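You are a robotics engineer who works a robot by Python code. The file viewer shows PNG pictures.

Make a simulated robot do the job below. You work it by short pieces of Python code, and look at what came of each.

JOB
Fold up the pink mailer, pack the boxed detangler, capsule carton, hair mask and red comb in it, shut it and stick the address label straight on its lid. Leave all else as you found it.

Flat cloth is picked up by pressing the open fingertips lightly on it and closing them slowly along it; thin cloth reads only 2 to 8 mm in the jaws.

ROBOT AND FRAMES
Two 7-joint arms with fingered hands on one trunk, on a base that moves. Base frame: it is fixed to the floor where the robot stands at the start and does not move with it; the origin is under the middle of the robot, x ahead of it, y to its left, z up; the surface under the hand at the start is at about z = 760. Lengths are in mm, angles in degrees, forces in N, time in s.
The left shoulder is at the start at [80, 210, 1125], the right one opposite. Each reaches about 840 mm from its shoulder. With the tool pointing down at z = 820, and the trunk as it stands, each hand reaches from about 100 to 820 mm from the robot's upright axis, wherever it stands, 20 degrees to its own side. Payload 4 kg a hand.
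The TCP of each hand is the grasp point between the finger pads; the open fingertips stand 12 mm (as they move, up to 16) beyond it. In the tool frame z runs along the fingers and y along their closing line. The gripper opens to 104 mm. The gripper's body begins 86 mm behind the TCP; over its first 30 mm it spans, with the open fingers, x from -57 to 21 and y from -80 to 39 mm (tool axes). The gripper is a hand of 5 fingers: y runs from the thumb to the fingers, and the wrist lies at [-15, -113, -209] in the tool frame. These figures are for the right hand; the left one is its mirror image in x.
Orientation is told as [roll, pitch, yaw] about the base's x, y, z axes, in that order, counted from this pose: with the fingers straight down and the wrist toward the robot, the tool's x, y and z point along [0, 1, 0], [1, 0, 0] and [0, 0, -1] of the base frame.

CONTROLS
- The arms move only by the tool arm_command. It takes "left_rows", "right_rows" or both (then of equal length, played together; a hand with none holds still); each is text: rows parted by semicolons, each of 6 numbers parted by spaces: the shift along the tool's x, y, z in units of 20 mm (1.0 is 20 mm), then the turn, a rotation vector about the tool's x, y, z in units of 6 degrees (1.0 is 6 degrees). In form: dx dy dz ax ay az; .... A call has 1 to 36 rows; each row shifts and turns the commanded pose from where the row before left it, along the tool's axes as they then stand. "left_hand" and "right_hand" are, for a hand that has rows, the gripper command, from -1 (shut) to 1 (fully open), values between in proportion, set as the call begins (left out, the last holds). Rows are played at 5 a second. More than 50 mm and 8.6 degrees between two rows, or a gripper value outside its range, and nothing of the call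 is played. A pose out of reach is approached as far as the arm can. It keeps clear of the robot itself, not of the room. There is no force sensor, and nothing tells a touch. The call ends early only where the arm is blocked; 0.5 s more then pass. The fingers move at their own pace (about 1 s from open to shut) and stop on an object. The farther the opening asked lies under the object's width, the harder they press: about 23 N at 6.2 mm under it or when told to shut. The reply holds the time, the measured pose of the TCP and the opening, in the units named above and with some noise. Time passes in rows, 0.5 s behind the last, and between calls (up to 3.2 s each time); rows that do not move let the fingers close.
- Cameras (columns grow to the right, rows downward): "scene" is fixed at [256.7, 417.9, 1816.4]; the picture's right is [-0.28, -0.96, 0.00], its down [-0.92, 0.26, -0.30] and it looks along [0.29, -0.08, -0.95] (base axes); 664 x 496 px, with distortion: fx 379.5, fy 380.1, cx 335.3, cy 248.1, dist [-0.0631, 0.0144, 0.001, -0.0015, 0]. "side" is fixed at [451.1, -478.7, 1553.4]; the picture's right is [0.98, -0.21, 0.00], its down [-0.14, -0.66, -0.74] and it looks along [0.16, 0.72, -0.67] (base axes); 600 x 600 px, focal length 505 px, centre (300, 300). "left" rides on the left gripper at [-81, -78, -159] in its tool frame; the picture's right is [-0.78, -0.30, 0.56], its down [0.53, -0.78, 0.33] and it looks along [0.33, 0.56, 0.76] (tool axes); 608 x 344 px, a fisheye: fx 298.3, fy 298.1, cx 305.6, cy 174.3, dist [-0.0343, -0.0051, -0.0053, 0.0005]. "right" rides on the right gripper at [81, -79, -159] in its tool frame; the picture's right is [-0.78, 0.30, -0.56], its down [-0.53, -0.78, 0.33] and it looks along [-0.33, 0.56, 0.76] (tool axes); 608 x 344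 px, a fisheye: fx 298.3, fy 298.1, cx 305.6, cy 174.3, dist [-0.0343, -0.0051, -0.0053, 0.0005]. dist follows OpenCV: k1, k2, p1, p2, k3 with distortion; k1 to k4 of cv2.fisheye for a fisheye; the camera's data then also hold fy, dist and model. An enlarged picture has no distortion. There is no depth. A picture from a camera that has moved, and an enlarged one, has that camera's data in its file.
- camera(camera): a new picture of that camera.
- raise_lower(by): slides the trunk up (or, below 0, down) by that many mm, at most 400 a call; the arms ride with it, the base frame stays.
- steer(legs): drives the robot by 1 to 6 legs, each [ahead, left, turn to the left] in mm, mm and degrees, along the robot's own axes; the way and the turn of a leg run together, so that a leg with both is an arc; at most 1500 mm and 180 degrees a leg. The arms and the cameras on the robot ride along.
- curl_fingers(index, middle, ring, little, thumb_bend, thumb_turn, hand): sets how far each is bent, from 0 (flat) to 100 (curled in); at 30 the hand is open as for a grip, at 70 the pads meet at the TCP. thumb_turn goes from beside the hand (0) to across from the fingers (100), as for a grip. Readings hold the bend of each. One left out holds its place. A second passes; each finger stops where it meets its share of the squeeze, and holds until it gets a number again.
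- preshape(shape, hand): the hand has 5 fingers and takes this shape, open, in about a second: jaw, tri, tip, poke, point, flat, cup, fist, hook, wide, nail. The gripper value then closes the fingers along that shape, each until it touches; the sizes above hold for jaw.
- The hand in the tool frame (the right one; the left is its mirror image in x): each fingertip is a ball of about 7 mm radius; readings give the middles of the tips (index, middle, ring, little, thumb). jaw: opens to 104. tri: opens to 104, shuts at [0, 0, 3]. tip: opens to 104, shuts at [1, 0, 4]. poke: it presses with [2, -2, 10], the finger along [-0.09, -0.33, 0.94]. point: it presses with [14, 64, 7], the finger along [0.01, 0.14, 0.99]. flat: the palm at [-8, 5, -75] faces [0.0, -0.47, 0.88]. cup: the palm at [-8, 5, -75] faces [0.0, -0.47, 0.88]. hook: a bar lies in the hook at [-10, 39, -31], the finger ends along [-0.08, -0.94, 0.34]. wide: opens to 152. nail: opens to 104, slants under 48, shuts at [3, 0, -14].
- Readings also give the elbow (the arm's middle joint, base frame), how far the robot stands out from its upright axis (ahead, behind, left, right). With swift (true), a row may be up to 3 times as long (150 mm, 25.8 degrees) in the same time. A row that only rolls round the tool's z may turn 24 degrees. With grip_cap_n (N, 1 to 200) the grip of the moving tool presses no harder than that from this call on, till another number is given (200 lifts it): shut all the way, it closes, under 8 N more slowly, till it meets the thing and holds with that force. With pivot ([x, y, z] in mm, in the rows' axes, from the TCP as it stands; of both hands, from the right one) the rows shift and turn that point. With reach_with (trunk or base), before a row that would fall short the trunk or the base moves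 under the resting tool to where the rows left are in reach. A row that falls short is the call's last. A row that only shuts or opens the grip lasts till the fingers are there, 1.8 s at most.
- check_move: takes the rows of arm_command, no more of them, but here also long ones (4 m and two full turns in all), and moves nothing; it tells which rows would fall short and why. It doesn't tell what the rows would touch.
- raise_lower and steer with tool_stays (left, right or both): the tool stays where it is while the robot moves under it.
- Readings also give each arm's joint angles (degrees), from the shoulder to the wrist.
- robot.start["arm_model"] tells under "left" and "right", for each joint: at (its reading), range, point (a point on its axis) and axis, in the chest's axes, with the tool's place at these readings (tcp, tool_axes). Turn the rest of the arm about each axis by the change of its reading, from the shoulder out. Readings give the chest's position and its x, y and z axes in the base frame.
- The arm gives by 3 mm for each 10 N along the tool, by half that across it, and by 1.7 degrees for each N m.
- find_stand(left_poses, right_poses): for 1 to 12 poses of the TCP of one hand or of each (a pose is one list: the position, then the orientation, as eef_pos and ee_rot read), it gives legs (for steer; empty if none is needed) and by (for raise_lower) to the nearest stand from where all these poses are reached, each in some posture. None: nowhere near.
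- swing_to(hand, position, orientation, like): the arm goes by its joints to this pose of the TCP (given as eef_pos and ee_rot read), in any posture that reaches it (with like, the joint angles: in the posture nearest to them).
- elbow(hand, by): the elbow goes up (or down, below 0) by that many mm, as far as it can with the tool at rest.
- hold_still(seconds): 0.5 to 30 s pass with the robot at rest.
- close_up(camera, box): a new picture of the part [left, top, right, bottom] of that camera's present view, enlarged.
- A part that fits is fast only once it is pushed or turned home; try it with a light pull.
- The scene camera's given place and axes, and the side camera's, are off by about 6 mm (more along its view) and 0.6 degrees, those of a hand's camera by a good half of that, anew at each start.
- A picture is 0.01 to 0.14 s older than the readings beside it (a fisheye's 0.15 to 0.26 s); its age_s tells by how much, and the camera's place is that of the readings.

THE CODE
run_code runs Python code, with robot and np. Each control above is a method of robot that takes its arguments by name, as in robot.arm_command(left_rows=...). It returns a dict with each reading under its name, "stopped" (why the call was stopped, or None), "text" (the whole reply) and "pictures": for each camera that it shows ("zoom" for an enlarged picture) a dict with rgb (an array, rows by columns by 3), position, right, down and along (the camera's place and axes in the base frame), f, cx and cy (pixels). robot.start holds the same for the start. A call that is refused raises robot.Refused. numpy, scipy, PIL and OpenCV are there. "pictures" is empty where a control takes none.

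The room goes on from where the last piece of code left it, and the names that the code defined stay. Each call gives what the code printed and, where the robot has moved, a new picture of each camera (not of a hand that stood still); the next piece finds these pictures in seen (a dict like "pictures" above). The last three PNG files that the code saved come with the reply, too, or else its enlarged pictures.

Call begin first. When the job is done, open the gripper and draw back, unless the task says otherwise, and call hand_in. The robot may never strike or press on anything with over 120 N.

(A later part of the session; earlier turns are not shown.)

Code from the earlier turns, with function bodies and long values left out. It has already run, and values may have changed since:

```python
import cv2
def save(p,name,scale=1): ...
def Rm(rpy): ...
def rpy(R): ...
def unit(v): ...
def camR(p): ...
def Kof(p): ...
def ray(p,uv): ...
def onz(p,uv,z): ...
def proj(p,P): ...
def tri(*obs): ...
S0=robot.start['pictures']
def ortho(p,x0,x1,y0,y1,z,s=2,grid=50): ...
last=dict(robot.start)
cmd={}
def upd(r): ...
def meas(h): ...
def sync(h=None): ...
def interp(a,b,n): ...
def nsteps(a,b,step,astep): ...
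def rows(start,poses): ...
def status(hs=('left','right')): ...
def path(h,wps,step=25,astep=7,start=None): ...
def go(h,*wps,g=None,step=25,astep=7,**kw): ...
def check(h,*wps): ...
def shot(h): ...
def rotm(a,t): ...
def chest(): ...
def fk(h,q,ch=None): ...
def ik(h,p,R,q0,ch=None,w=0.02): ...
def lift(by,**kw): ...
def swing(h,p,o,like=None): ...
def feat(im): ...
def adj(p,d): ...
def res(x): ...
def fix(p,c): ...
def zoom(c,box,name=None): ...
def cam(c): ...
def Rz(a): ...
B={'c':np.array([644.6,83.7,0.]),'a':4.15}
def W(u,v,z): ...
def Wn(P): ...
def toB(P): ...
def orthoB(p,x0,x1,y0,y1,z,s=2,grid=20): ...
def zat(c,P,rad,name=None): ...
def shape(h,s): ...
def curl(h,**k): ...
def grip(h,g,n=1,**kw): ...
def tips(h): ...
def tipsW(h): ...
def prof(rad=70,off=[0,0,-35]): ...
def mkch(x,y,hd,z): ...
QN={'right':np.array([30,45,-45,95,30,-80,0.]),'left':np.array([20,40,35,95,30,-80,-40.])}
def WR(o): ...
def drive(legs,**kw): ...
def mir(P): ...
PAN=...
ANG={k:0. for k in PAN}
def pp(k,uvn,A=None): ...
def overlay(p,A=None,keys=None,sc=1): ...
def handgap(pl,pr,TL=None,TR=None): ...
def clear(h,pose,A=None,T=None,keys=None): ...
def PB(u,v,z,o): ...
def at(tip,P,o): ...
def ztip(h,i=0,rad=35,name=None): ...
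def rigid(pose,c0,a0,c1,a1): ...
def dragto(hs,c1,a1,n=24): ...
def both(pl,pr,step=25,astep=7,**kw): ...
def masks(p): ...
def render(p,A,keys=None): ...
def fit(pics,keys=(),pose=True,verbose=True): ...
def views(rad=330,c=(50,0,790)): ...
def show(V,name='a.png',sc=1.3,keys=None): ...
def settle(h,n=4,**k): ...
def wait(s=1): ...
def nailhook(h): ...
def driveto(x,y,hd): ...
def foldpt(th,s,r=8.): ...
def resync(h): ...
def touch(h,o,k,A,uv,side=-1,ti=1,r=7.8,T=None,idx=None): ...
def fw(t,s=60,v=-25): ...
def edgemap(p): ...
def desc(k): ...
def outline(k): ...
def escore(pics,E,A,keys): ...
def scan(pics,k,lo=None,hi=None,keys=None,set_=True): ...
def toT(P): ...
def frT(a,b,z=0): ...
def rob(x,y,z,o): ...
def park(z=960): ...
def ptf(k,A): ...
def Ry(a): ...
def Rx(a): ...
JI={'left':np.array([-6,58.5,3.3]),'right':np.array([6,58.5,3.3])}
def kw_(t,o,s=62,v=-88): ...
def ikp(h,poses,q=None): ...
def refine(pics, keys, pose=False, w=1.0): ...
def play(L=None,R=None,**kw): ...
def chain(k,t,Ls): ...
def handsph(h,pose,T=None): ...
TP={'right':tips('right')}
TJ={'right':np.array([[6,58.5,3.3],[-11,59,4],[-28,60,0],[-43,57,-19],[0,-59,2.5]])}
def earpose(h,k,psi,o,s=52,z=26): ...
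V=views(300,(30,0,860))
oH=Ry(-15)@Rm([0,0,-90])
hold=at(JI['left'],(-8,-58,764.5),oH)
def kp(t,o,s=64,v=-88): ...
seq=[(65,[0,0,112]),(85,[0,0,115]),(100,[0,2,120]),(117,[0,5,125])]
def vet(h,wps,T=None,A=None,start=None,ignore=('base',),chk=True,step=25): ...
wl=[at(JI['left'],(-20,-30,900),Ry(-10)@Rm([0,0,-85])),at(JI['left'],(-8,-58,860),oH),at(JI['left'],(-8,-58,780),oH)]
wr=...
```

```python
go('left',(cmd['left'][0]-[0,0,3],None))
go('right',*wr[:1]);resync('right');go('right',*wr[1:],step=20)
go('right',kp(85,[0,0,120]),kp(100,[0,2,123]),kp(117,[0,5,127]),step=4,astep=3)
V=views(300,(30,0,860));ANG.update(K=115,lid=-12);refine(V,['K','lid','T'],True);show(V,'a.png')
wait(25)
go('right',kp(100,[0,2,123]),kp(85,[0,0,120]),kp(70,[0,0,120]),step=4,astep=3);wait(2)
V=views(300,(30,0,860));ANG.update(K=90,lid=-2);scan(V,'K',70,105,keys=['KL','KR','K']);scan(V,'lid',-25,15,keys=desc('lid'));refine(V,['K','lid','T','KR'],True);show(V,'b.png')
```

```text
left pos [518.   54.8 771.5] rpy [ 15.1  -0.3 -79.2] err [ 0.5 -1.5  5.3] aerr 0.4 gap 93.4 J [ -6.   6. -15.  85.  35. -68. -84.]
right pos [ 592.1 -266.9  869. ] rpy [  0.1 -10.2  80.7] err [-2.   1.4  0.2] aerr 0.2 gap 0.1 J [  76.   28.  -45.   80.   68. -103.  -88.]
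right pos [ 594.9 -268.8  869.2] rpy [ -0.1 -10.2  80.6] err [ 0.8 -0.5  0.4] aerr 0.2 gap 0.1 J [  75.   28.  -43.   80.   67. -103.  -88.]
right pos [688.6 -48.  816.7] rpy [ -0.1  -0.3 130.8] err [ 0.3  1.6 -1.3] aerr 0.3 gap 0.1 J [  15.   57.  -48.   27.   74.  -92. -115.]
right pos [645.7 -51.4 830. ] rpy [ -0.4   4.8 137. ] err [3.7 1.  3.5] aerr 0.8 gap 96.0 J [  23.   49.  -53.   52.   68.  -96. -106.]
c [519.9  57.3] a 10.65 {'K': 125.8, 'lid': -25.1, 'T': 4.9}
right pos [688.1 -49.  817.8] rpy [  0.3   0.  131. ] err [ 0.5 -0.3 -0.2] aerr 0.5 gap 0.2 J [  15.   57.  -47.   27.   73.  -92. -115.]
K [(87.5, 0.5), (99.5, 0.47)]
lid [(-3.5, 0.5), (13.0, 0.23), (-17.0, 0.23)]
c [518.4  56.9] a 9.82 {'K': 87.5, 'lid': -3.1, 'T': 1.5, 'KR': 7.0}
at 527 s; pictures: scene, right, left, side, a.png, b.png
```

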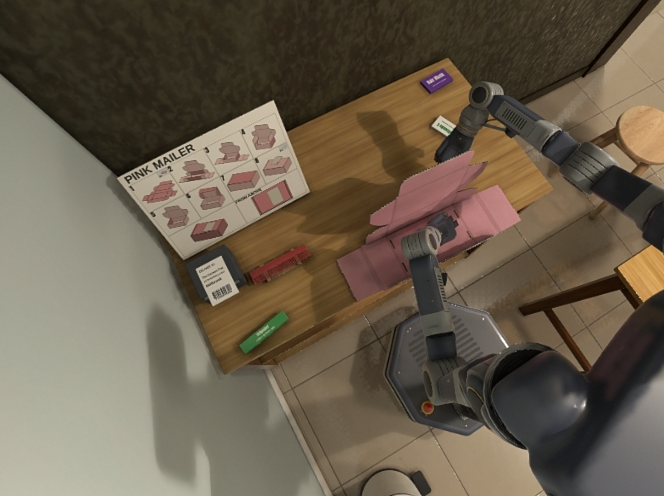

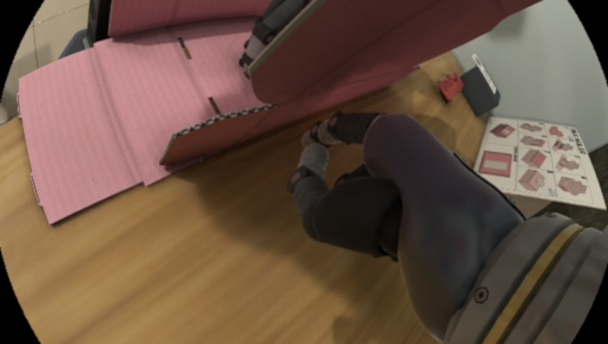

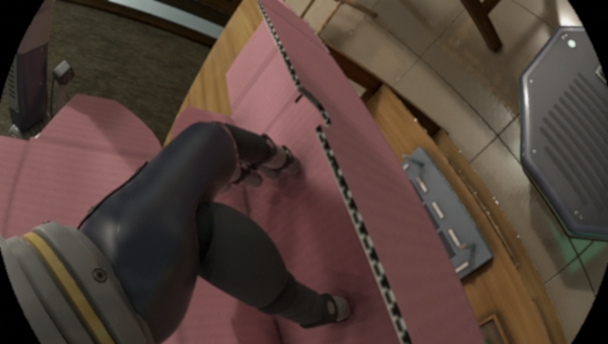

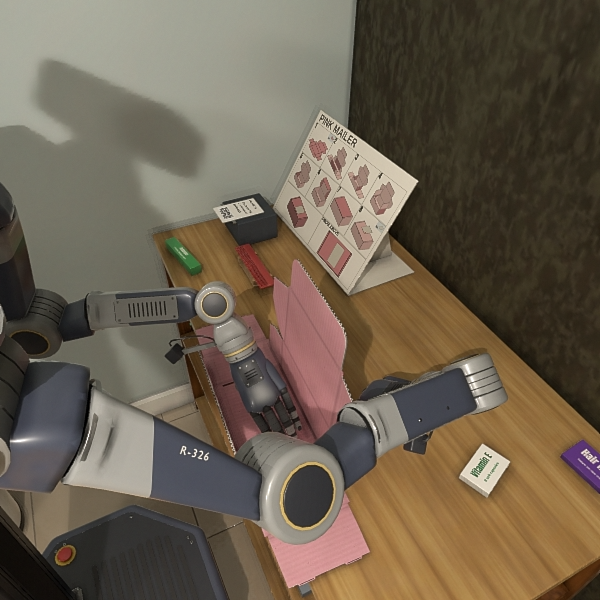

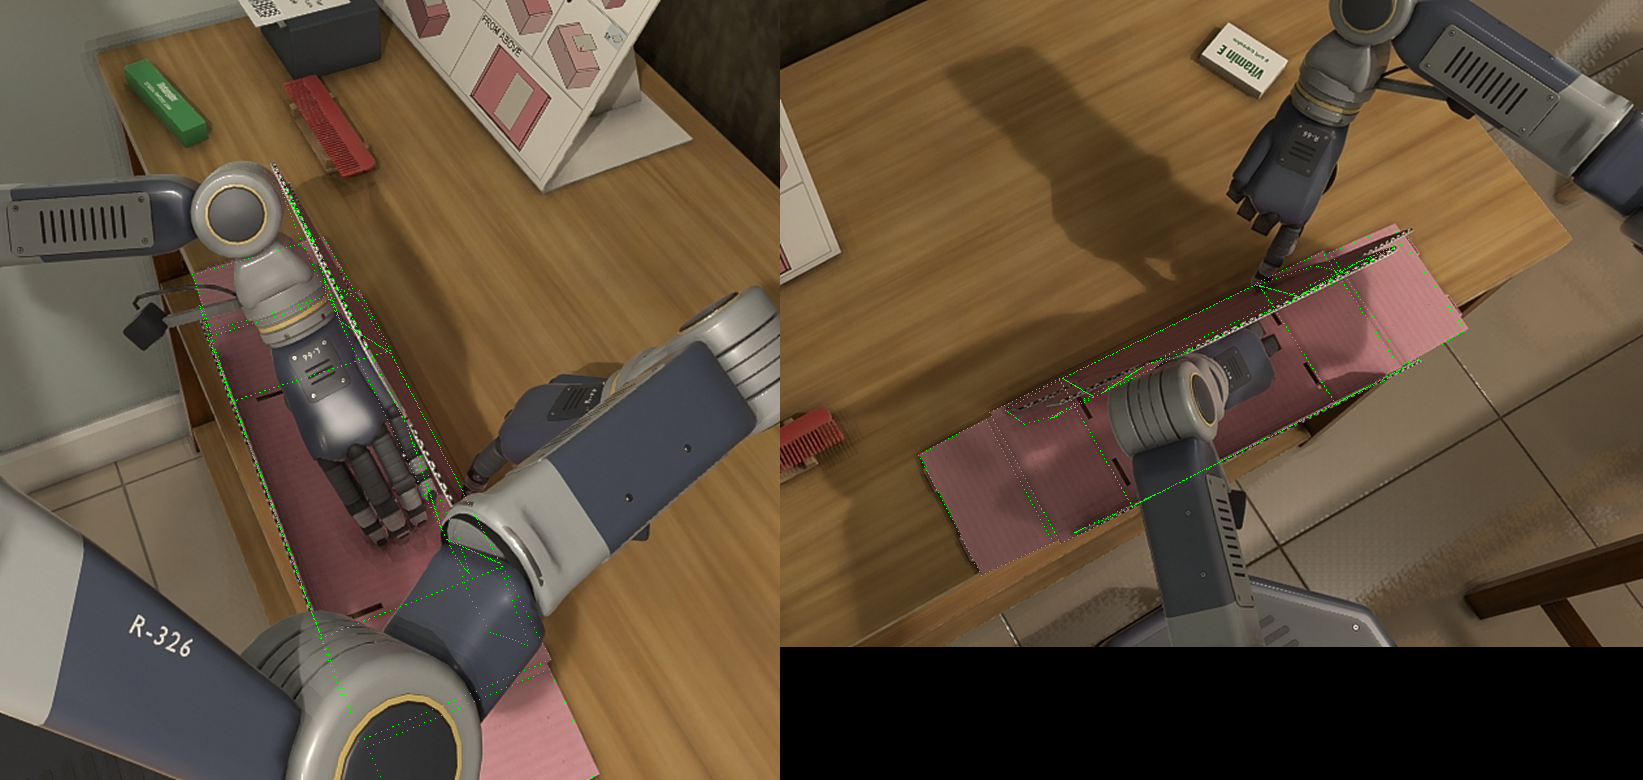

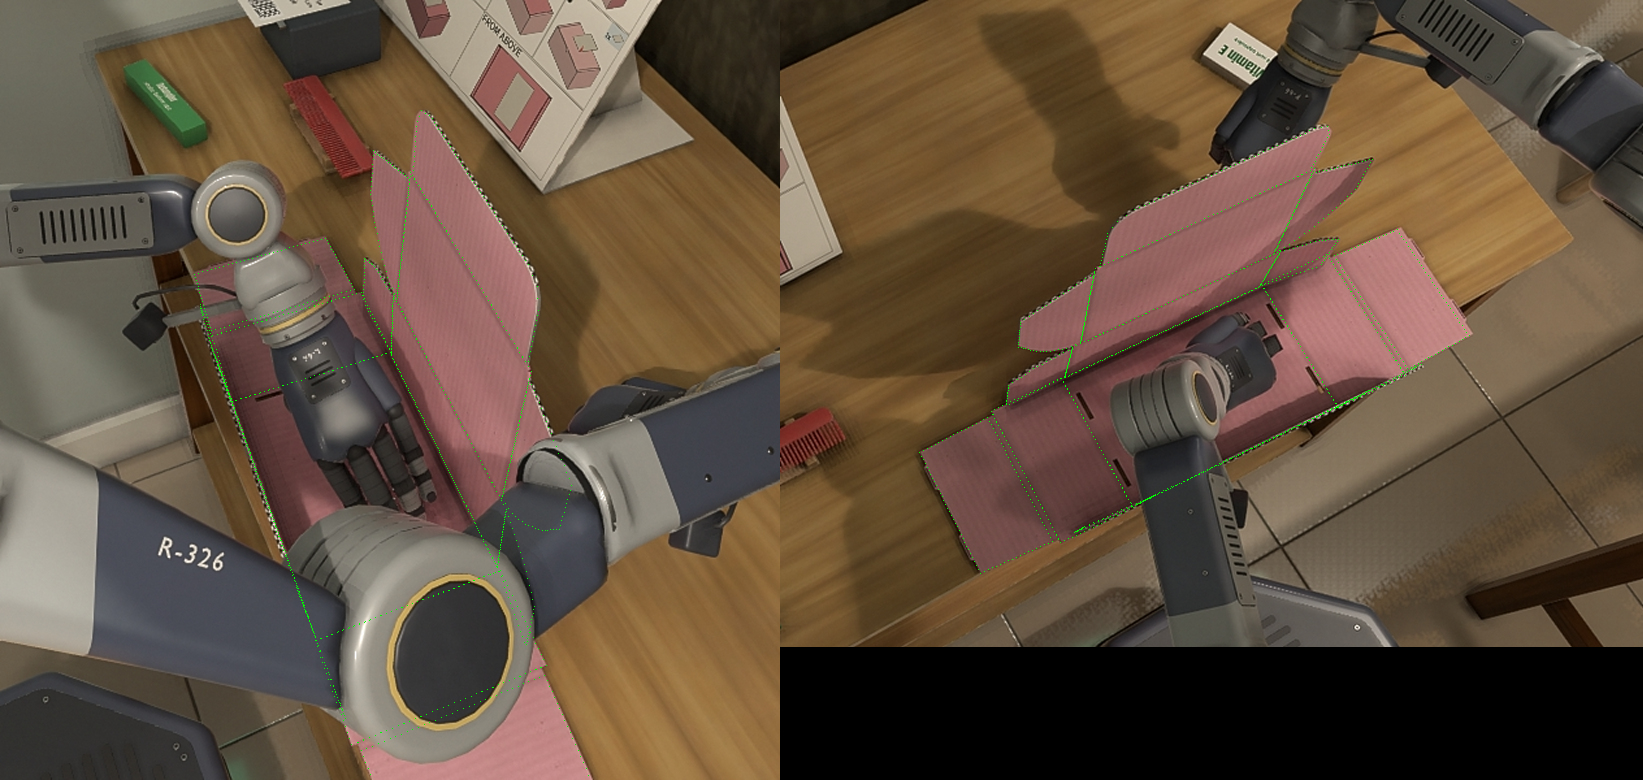

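```python
def armsph(h,q):
    pts=fk(h,q)[2];return np.concatenate([np.linspace(pts[1],pts[3],8),np.linspace(pts[3],pts[4],3),np.linspace(pts[4],pts[5],7)]),np.r_[[55]*11,[45]*7]
def armclear(h,q=None,A=None):
    c,r=armsph(h,np.array(last[h+'_joint angles']) if q is None else q);c=toB(c);out={}
    for k in PAN:
        R,t=ptf(k,A or ANG);l=(c-t)@R;poly=np.array(PAN[k][3],np.float32)
        d=np.array([max(0,-cv2.pointPolygonTest(poly,(float(a),float(b)),True)) for a,b,_ in l]);g=np.hypot(d,l[:,2])-r
        if g.min()<40:out[k]=round(float(g.min()))
    return out
print(armclear('right'),toB(last['right_elbow']),armclear('left'))
seqK=[(-18,100),(10,100),(30,98),(50,94),(70,86),(90,78),(105,72),(118,66)]
for psi,y in seqK:
    w=earpose('right','KR',psi,[0,-12,y],z=24);print(psi,clear('right',w,dict(ANG,KR=max(psi,7)),T=TP['right']),round(handgap(cmd['left'],w,TR=TP['right'])),clear('left',cmd['left'],dict(ANG,KR=psi),keys=['KR']))
wr=[at(TP['right'][0],(120,-150,805),[0,-5,108]),earpose('right','KR',-18,[0,-12,100],z=24)]
vet('right',wr+[earpose('right','KR',p,[0,-12,y],z=24) for p,y in seqK[1:]],ignore=('base','KR'))
```

```text
{} [ -68.  -285.8 1078.7] {}
-18 {'table': 16.8} 106 {'table': -6.2}
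10 {'table': 17.8, 'KR': (0.0, 33)} 101 {'table': -6.2}
30 {'table': 18.6, 'KR': (0.0, 33)} 92 {'table': -6.2}
50 {'table': 19.3, 'KR': (-0.0, 33)} 79 {'table': -6.2}
70 {'table': 19.8, 'KR': (0.0, 33)} 62 {'table': -6.2}
90 {'table': 20.0, 'KR': (-0.0, 33)} 44 {'table': -6.2}
105 {'table': 20.1, 'KR': (0.0, 33)} 31 {'table': -6.2}
118 {'table': 19.9, 'KR': (-0.0, 33)} 21 {'table': -6.2, 'KR': (9.7, 40)}
right 15 rows {'table': (17.2, 4, None)} hands 20
every row is in reach
at 529 s; pictures: scene, side
```

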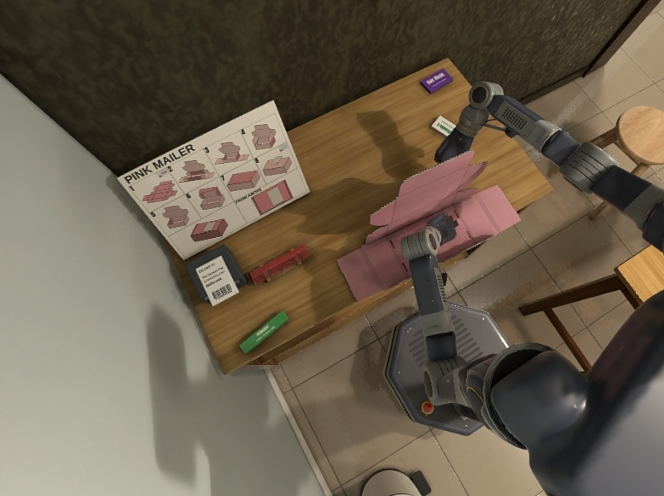

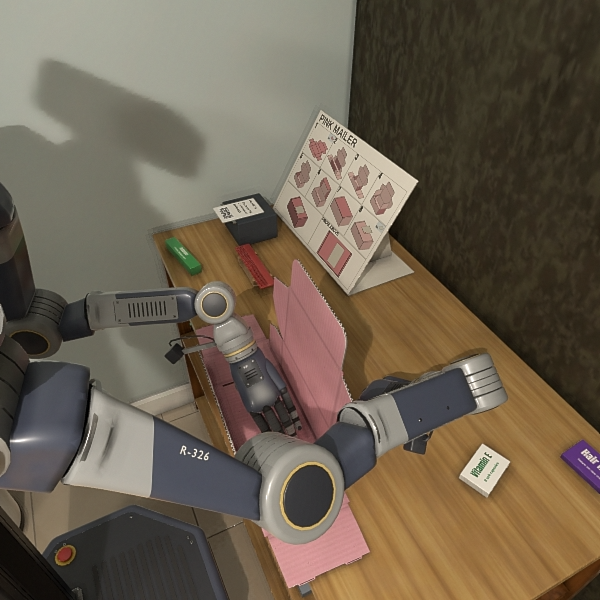

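```python
go('right',*wr,step=15)
def ep(k,psi,y,h='right',**kw): return earpose(h,k,psi,[0,-12,y],z=24,**kw)
go('right',*[ep('KR',p,y) for p,y in seqK[1:6]],step=4,astep=3)
save(cam('right'),'c.png',1.5)
go('right',*[ep('KR',p,y) for p,y in seqK[6:]],step=4,astep=3)
ANG['KR']=116;pr=cam('right');V=[zat('scene',W(20,-100,800),130),pr];scan(V,'KR');show(V,'a.png')
wait(25)
go('right',ep('KR',95,72),ep('KR',70,76),at(TP['right'][0],(10,-200,800),[0,-12,70]),step=5,astep=3);wait(1)
ANG['KR']=90;pr=cam('right');V=[zat('scene',W(20,-100,800),130),pr];scan(V,'KR');scan(V,'K',keys=['K','KR']);show(V,'b.png')
```

```text
right pos [ 673.4 -136.3  771. ] rpy [ -0.1 -11.9 109.8] err [-1.9  0.7  0.6] aerr 0.1 gap 0.2 J [  32.   48.  -43.   27.   79.  -89. -117.]
right pos [ 573.  -119.4  773.4] rpy [  0.  -11.9  87.7] err [ 0.9  0.7 -0.3] aerr 0.2 gap 95.9 J [ 60.  13. -45.  76.  58. -87. -94.]
right pos [558.  -96.3 774.1] rpy [  0.1 -12.3  75.7] err [ 0.9 -0.5  0.5] aerr 0.3 gap 0.0 J [ 64.   0. -43.  86.  49. -82. -88.]
KR [(121.5, 0.54), (142.0, 0.43), (138.5, 0.41)]
right pos [ 565.5 -200.6  785.4] rpy [  0.4 -11.7  79.5] err [ 0.   0.5 -1.3] aerr 0.5 gap 0.0 J [ 73.  12. -41.  80.  56. -95. -96.]
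KR [(96.0, 0.68), (94.0, 0.67), (104.0, 0.48)]
K [(82.0, 0.47), (105.5, 0.36), (107.5, 0.34)]
at 575 s; pictures: scene, right, side, c.png, a.png, b.png
```

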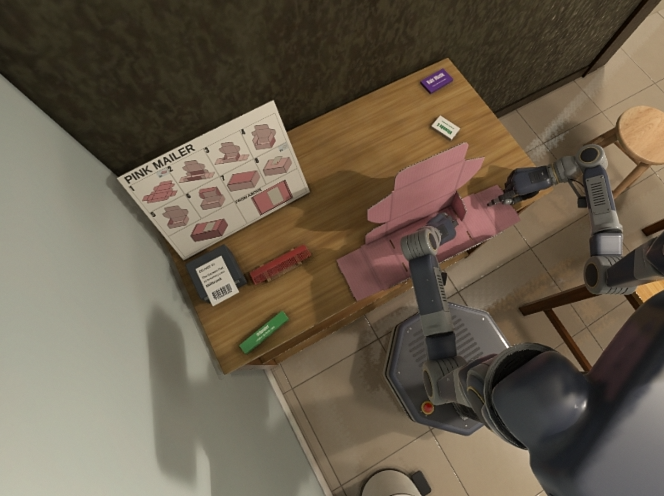

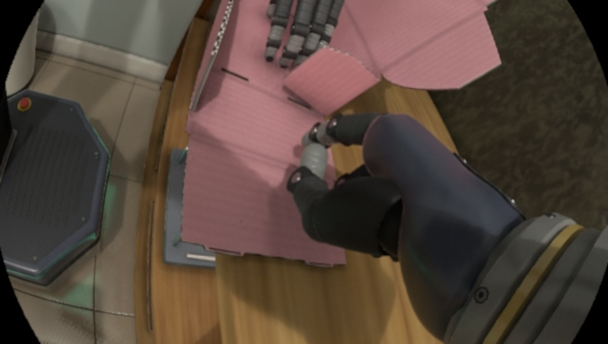

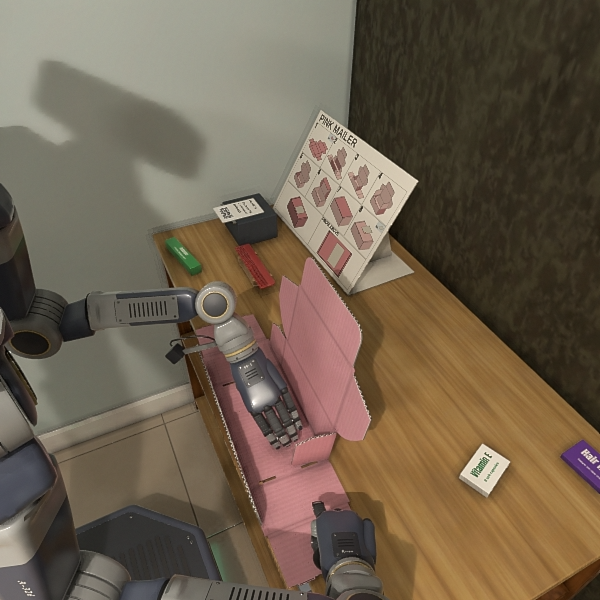

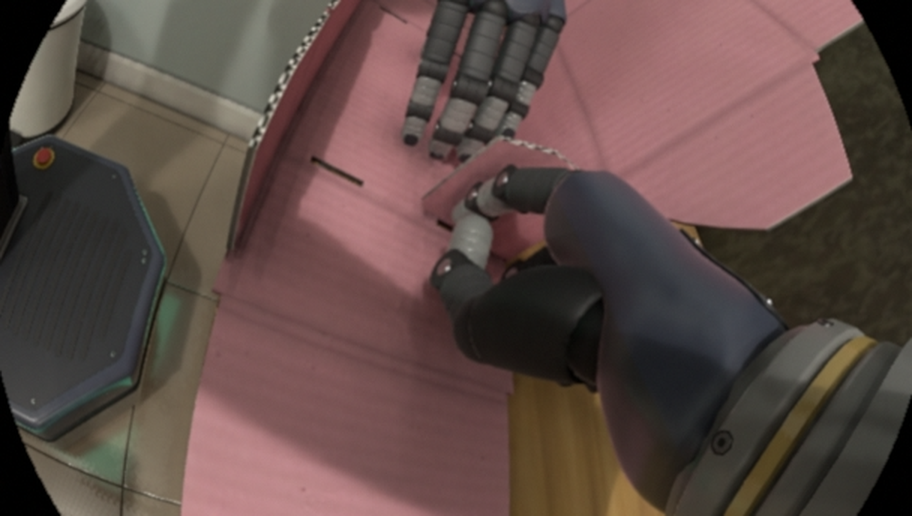

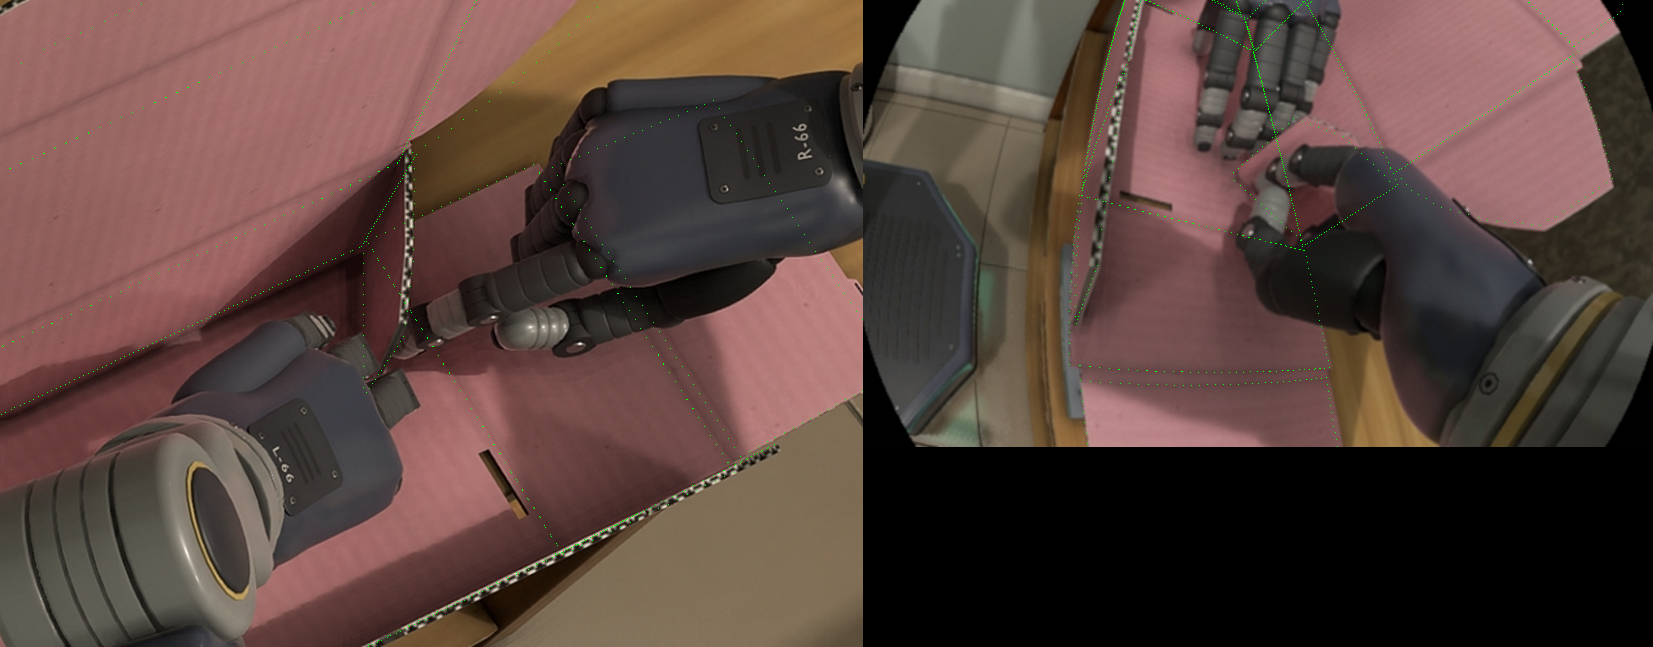

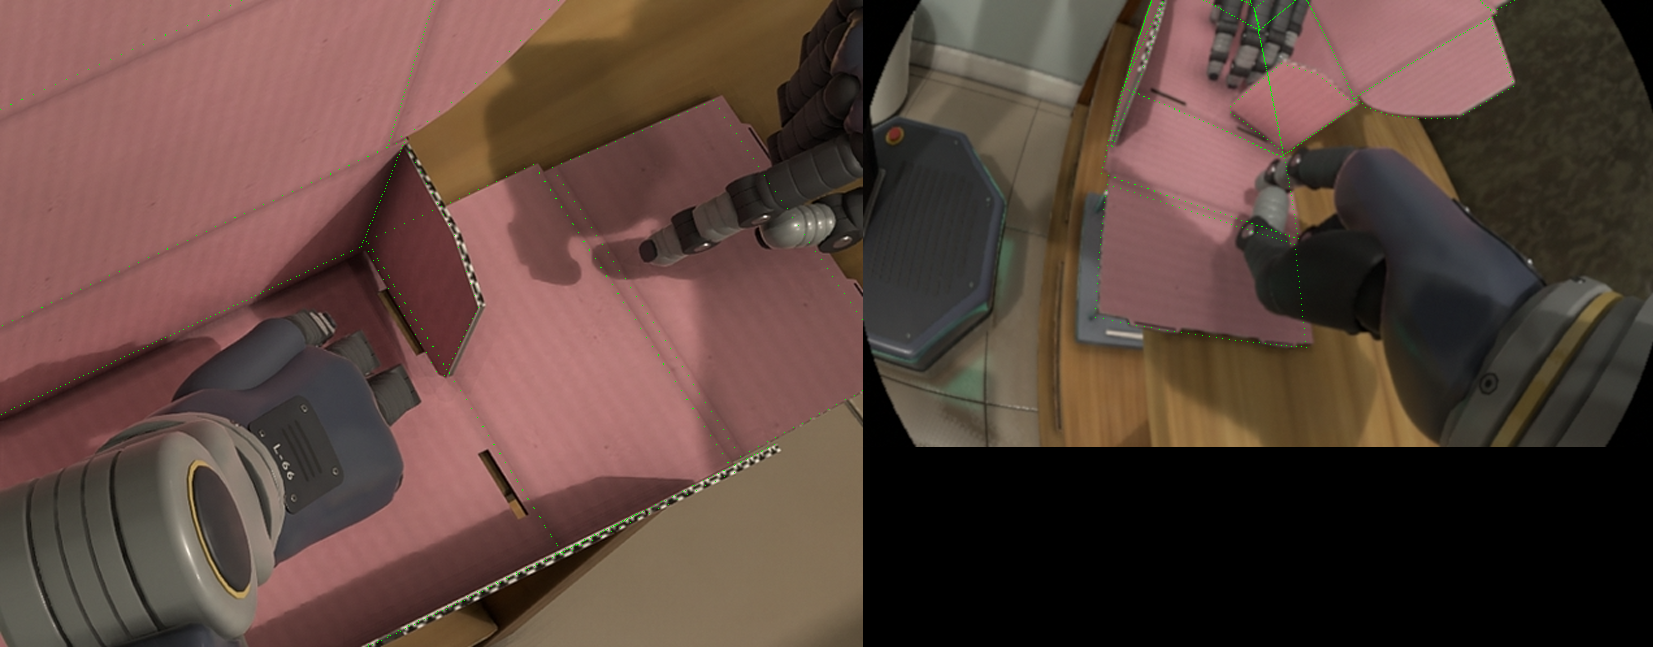

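```python
scan(V,'KR')
seqF=[(-22,45),(5,48),(30,52),(50,56),(70,60),(90,64),(105,68),(118,70)]
for psi,y in seqF:
    w=ep('FR',psi,y);print(psi,clear('right',w,dict(ANG,FR=max(psi,0)),T=TP['right']),round(handgap(cmd['left'],w,TR=TP['right'])),clear('left',cmd['left'],dict(ANG,FR=psi),keys=['FR']))
wr=[at(TP['right'][0],(-30,-225,805),[0,-12,58]),at(TP['right'][0],(-105,-210,790),[0,-12,45]),ep('FR',-22,45)]
vet('right',wr+[ep('FR',p,y) for p,y in seqF[1:]],ignore=('base','FR'));vet('right',wr,chk=False)
```

```text
KR [(96.0, 0.77), (105.5, 0.57), (121.0, 0.44)]
-22 {'table': 14.7} 127 {'table': -7.3}
5 {'table': 17.3, 'FR': (0.0, 33)} 117 {'table': -7.3}
30 {'table': 19.8, 'FR': (-0.0, 33)} 101 {'table': -7.3}
50 {'table': 21.5, 'FR': (-0.0, 33)} 85 {'table': -7.3}
70 {'table': 22.7, 'FR': (0.0, 33)} 67 {'table': -7.3}
90 {'table': 23.4, 'FR': (-0.0, 33)} 49 {'table': -7.3}
105 {'table': 23.4, 'FR': (-0.0, 33)} 37 {'table': -7.3}
118 {'table': 23.1, 'FR': (-0.0, 33)} 29 {'table': -7.3}
right 19 rows {'table': (15.0, 9, None)} hands 28
every row is in reach
right 10 rows {'table': (15.0, 9, None)} hands 126
at 577 s; pictures: scene, side
```

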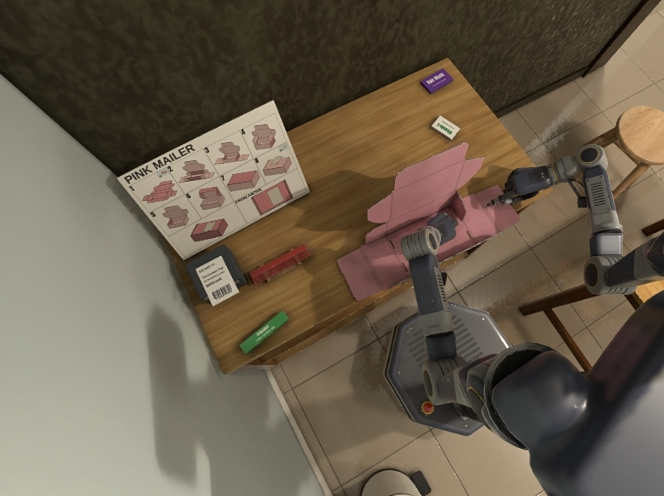

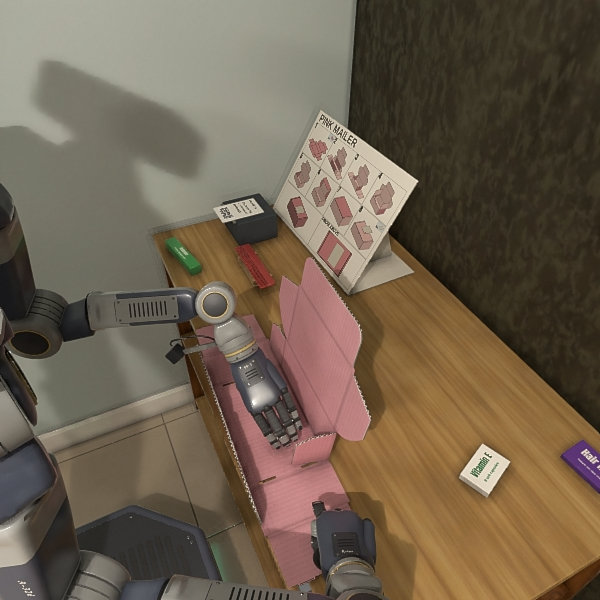

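```python
go('right',*wr,step=15)
go('right',*[ep('FR',p,y) for p,y in seqF[1:]],step=4,astep=3)
wait(25)
go('right',ep('FR',95,66),ep('FR',70,62),at(TP['right'][0],(-30,-200,800),[0,-12,60]),step=5,astep=3)
go('right',at(TP['right'][0],(-80,-300,880),[0,-20,45]))
ANG['FR']=93;V=[zat('side',W(0,-100,800),140),zat('scene',W(0,-100,800),140)];scan(V,'F',keys=['F','FR']);scan(V,'FR');refine(V,['F','FR','K','KR']);show(V,'b.png')
```

```text
right pos [ 420.2 -174.7  769.7] rpy [  0.  -12.   54.9] err [-1.3 -0.2  1.3] aerr 0.1 gap 0.0 J [  84.  -31.  -11.  106.   38.  -97. -117.]
right pos [ 511.6 -103.2  776. ] rpy [  0.3 -12.2  79.6] err [-0.7  1.  -0.8] aerr 0.4 gap 96.0 J [ 72.  -9. -41.  92.  43. -92. -97.]
right pos [ 514.4 -207.5  786. ] rpy [  0.1 -12.2  70.1] err [-0.7  0.  -0.7] aerr 0.4 gap 96.0 J [  80.   -4.  -31.   92.   46. -100. -101.]
right pos [ 471.2 -307.8  857.2] rpy [  0.2 -20.3  54.6] err [ 2.7  0.6 -1.1] aerr 0.4 gap 96.0 J [-27. -30.  77.  97.  87. -88. -89.]
F [(88.2, 0.62), (83.7, 0.46), (107.2, 0.36)]
FR [(97.5, 0.77), (95.5, 0.75), (114.5, 0.32)]
c [518.4  56.9] a 9.82 {'F': 89.2, 'FR': 95.8, 'K': 82.7, 'KR': 96.0}
at 627 s; pictures: scene, right, side, b.png
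```

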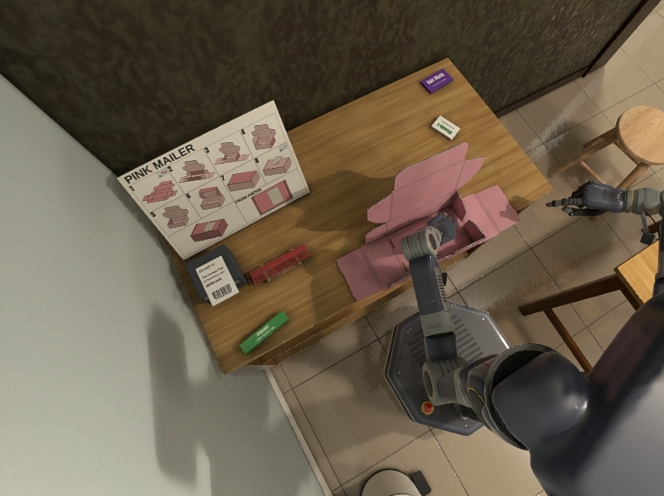

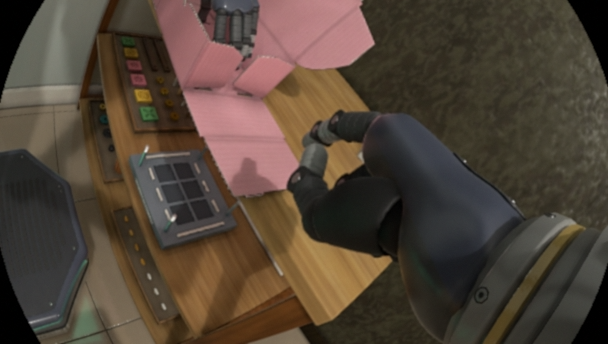

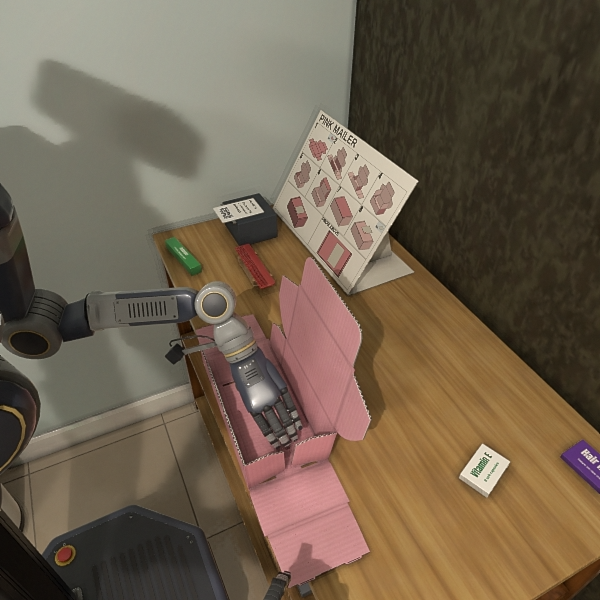

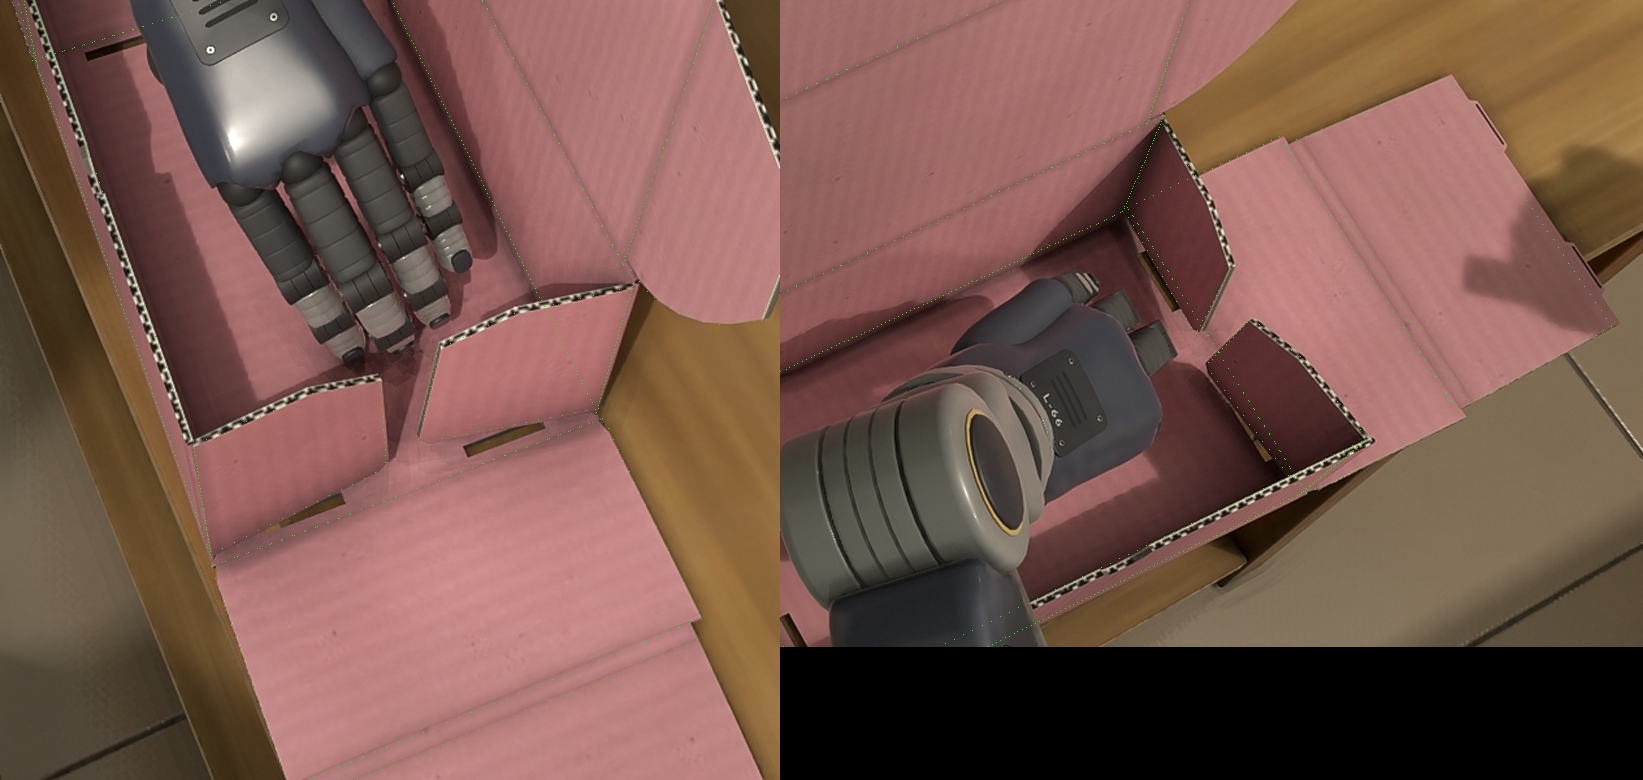

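```python
go('left',(cmd['left'][0]+[0,0,20],None),step=8);go('left',(cmd['left'][0]+Rz(10)@[-12,10,100],None),at(JI['left'],(-60,230,900),[0,-15,-55]))
shape('left','point');shape('right','jaw');grip('right',1,3);wait(1);print(tips('left'),tips('right'))
oHr=Ry(-15)@Rm([0,0,90])
swing('right',*at(JI['right'],(-60,-150,930),[0,-15,55]),like=[60,0,-40,100,50,-90,-70])
wl=[at(JI['right'],(-25,30,900),Ry(-10)@Rm([0,0,85])),at(JI['right'],(-8,56,865),oHr),at(JI['right'],(-8,56,780),oHr)]
vet('right',wl)
```

```text
left pos [518.   55.9 787.5] rpy [ 15.    0.  -79.2] err [ 0.5 -0.4  1.3] aerr 0.1 gap 95.4 J [ -6.   6. -15.  88.  34. -71. -82.]
left pos [385.8 317.3 888.4] rpy [  0.1 -15.  -45.1] err [ 1.9 -0.9  0.4] aerr 0.1 gap 95.0 J [  39.    4.   11.  102.   55. -115.  -88.]
[[-13.6  63.3  -0.2]
 [  9.6  -6.6 -57. ]
 [ 24.4 -10.2 -62.5]
 [ 36.8  -9.2 -66.2]
 [-18.   31.3 -26. ]] [[  5.7  59.5   2.7]
 [-11.1  58.8   4.5]
 [-27.1  60.1   0.2]
 [-44.2  56.8 -18.4]
 [ -0.1 -58.1   2. ]]
right pos [ 465.6 -154.9  918.5] rpy [ -0.1 -14.9  64.9] err [-0.3  0.7  0.5] aerr 0.1 gap 95.2 J [  67.  -15.  -18.  125.   51. -111.  -81.]
right 14 rows {'table': (13.7, 13, None)} hands 161
every row is in reach
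at 642 s; pictures: scene, right, left, side
```

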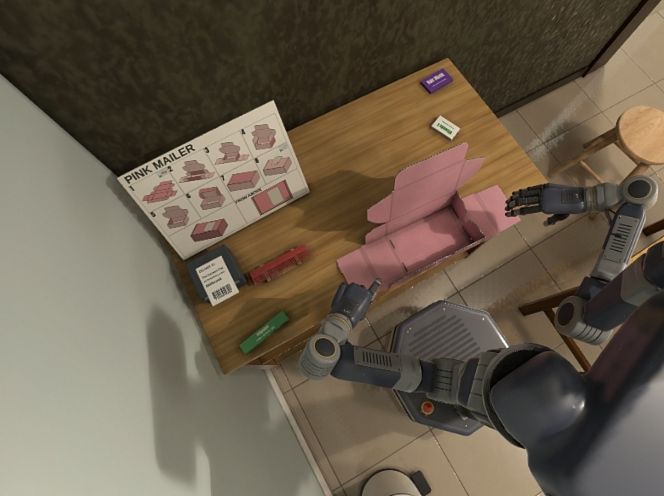

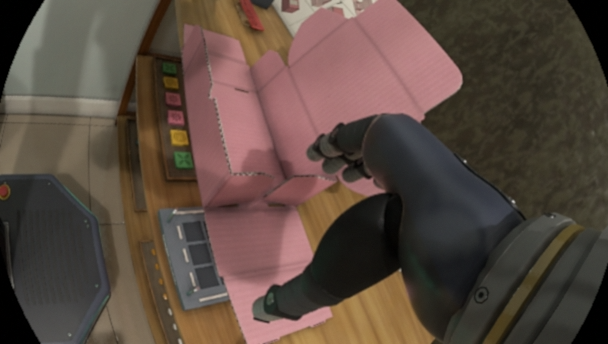

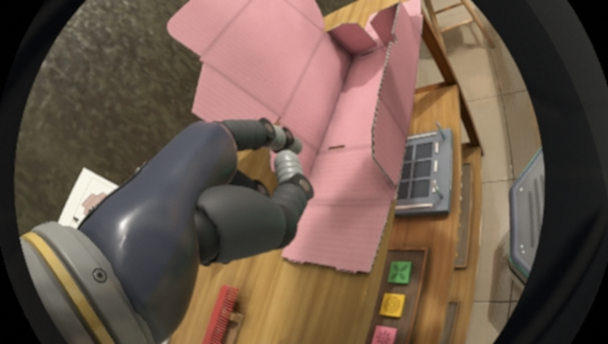

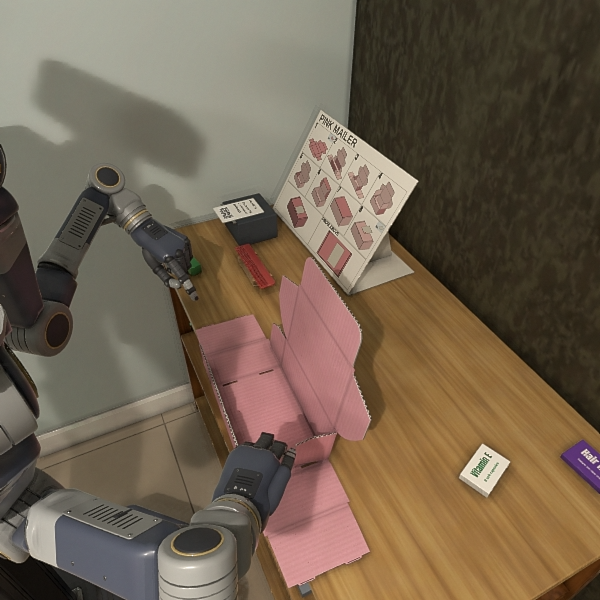

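```python
s0=fix(S0['scene'],'scene');d0=fix(S0['side'],'side')
CARD=np.array([tri((s0,a),(d0,b))[0] for a,b in(((275,101),(418,177)),((310,192),(349,293)),((187,258),(272,208)),((117,178),(320,110)))]);print(CARD)
OB={'card':np.array([CARD[0]*(1-s_)*(1-t)+CARD[1]*(1-s_)*t+CARD[2]*s_*t+CARD[3]*s_*(1-t) for s_ in np.linspace(0,1,40) for t in np.linspace(0,1,30)])}
cb=onz(s0,[[250,272],[303,246],[308,258],[255,284]],790);print(cb)
OB['comb']=np.array([cb[0]*(1-s_)*(1-t)+cb[1]*s_*(1-t)+cb[2]*s_*t+cb[3]*(1-s_)*t for s_ in np.linspace(0,1,20) for t in np.linspace(0,1,5)])
_clear=clear
def clear(h,pose,A=None,T=None,keys=None):
    out=_clear(h,pose,A,T,keys);c,r=handsph(h,pose,T)
    for k,P in OB.items():
        g=np.linalg.norm(c[:,None]-P[None],axis=2).min(1)-r
        if g.min()<35:out[k]=(round(float(g.min()),1),int(g.argmin()))
    return out
go('right',*wl);go('right',at(JI['right'],(-8,56,763),oHr),step=4)
resync('left')
V=views(300,(30,0,860));refine(V,['F','K','lid','FL','KL'],True)
wr=[at(TP['left'][0],(30,235,830),[0,-12,-75]),at(TP['left'][0],(112,215,795),[0,-12,-95]),ep('KL',-20,-98,'left')]
vet('left',wr,chk=False);vet('left',wr+[ep('KL',p,-y,'left') for p,y in seqK[1:]],ignore=('base','KL'))
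```

```text
[[ 903.8  393.9 1032.7]
 [ 764.4  359.   766.6]
 [ 655.5  752.9  772.7]
 [ 801.5  804.  1024.1]]
[[561.1 583.2 790. ]
 [593.5 422.2 790. ]
 [555.5 417.6 790. ]
 [524.  577.1 790. ]]
right pos [513.9  53.8 785.1] rpy [-14.8   0.   99.6] err [-1.9 -0.2  0.4] aerr 0.3 gap 95.2 J [ 39.   2. -59.  92.  32. -67. -76.]
right pos [516.6  53.7 771.9] rpy [-14.9  -0.8  99.6] err [ 0.8 -0.3  4.2] aerr 0.8 gap 95.4 J [ 39.   2. -58.  89.  33. -65. -79.]
left pos [385.3 319.7 887.2] rpy [  0.1 -15.  -45.1] err [ 1.4  1.5 -0.8] aerr 0.1 gap 0.0 J [  39.    4.   11.  103.   55. -115.  -88.]
c [518.4  57.3] a 9.74 {'F': 89.2, 'K': 81.9, 'lid': -2.0, 'FL': -1.8, 'KL': 1.5}
left 14 rows {'table': (14.1, 13, None)} hands 111
left 24 rows {'table': (14.1, 13, None)} hands 25
left hand would fall short: row 11 (row 11: joint 4 at its end (1 is at the shoulder); short by 20.0 mm and 4.0 degrees; another posture of the arm reaches the last pose; with reach_with the robot looks for a place from which the rows are in reach)
at 654 s; pictures: scene, right, side, 406_zoom.png, 407_zoom.png
```

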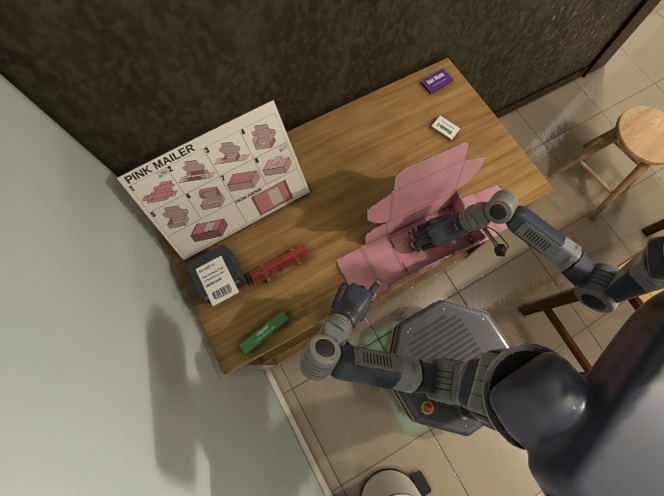

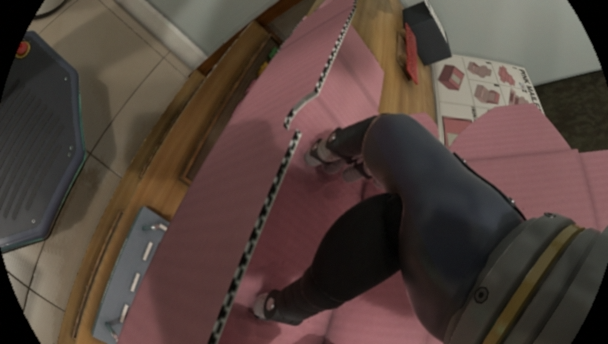

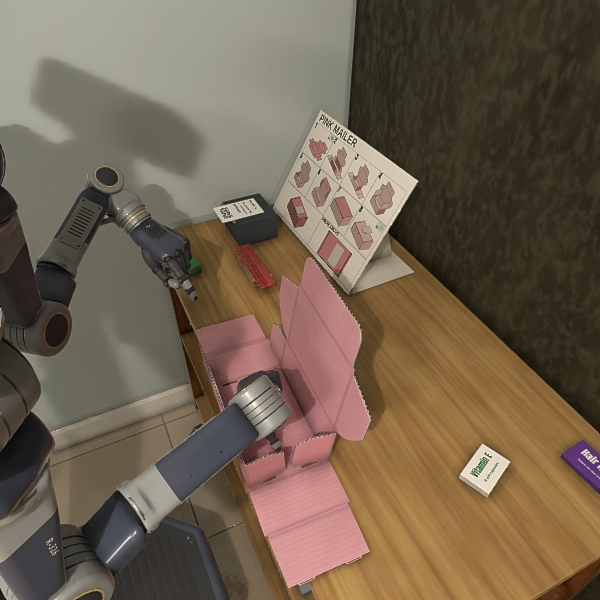

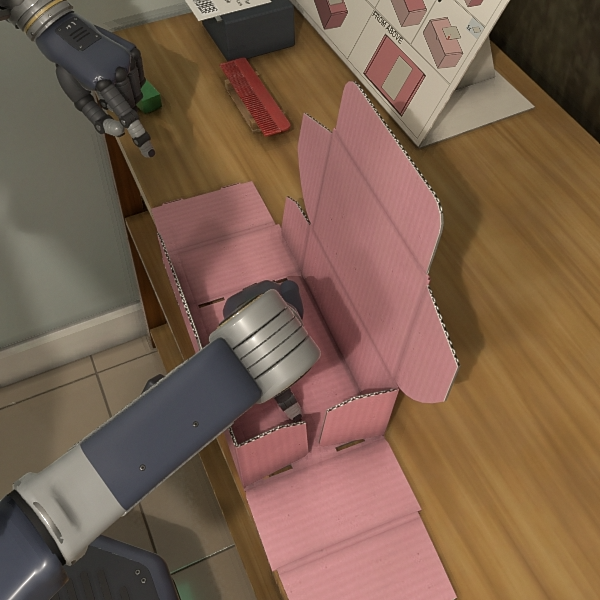

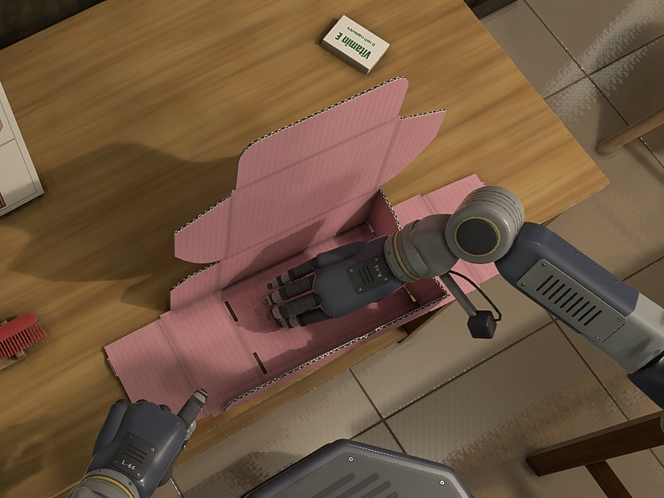

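```python
def ep2(k,psi,y,pt,h='left'): return earpose(h,k,psi,[0,pt,y],z=24)
seqKL=[(-14,-88,-5),(10,-88,-5),(30,-88,-7),(50,-88,-10),(70,-84,-12),(90,-78,-12),(105,-72,-12),(117,-66,-12)]
wr=[at(TP['left'][0],(20,230,820),[0,-12,-70]),at(TP['left'][0],(70,205,792),[0,-5,-80]),at(TP['left'][0],(98,192,788),[0,-5,-86]),ep2('KL',*seqKL[0])]
for psi,y,pt in seqKL:
    w=ep2('KL',psi,y,pt);print(psi,clear('left',w,dict(ANG,KL=max(psi,0)),T=TP['left']))
vet('left',wr,chk=False);vet('left',wr+[ep2('KL',*s_) for s_ in seqKL[1:]],ignore=('base','KL'));ikp('left',wr)
```

```text
-14 {'table': 14.7, 'KL': (5.8, 28)}
10 {'table': 17.8, 'KL': (-3.4, 28)}
30 {'table': 20.3, 'KL': (-1.0, 31)}
50 {'table': 22.5, 'KL': (-0.0, 33)}
70 {'table': 24.1, 'KL': (-0.0, 33)}
90 {'table': 24.9, 'KL': (-0.0, 33)}
105 {'table': 24.9, 'KL': (-0.0, 33)}
117 {'table': 24.6, 'KL': (-0.0, 33)}
left 13 rows {'table': (14.7, 12, None), 'KL': (7.7, 12, 28)} hands 110
left 20 rows {'table': (14.7, 12, None)} hands 26
every row is in reach
   [  32.   23.    2.   65.   46. -103. -103.] 0.0
   [  24.   35.   -4.   48.   42.  -96. -106.] 0.0
   [  20.   45.   -5.   32.   43.  -92. -112.] 0.0
   [  17.   43.   -5.   33.   43.  -91. -111.] 0.0
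at 656 s; pictures: scene, side
```

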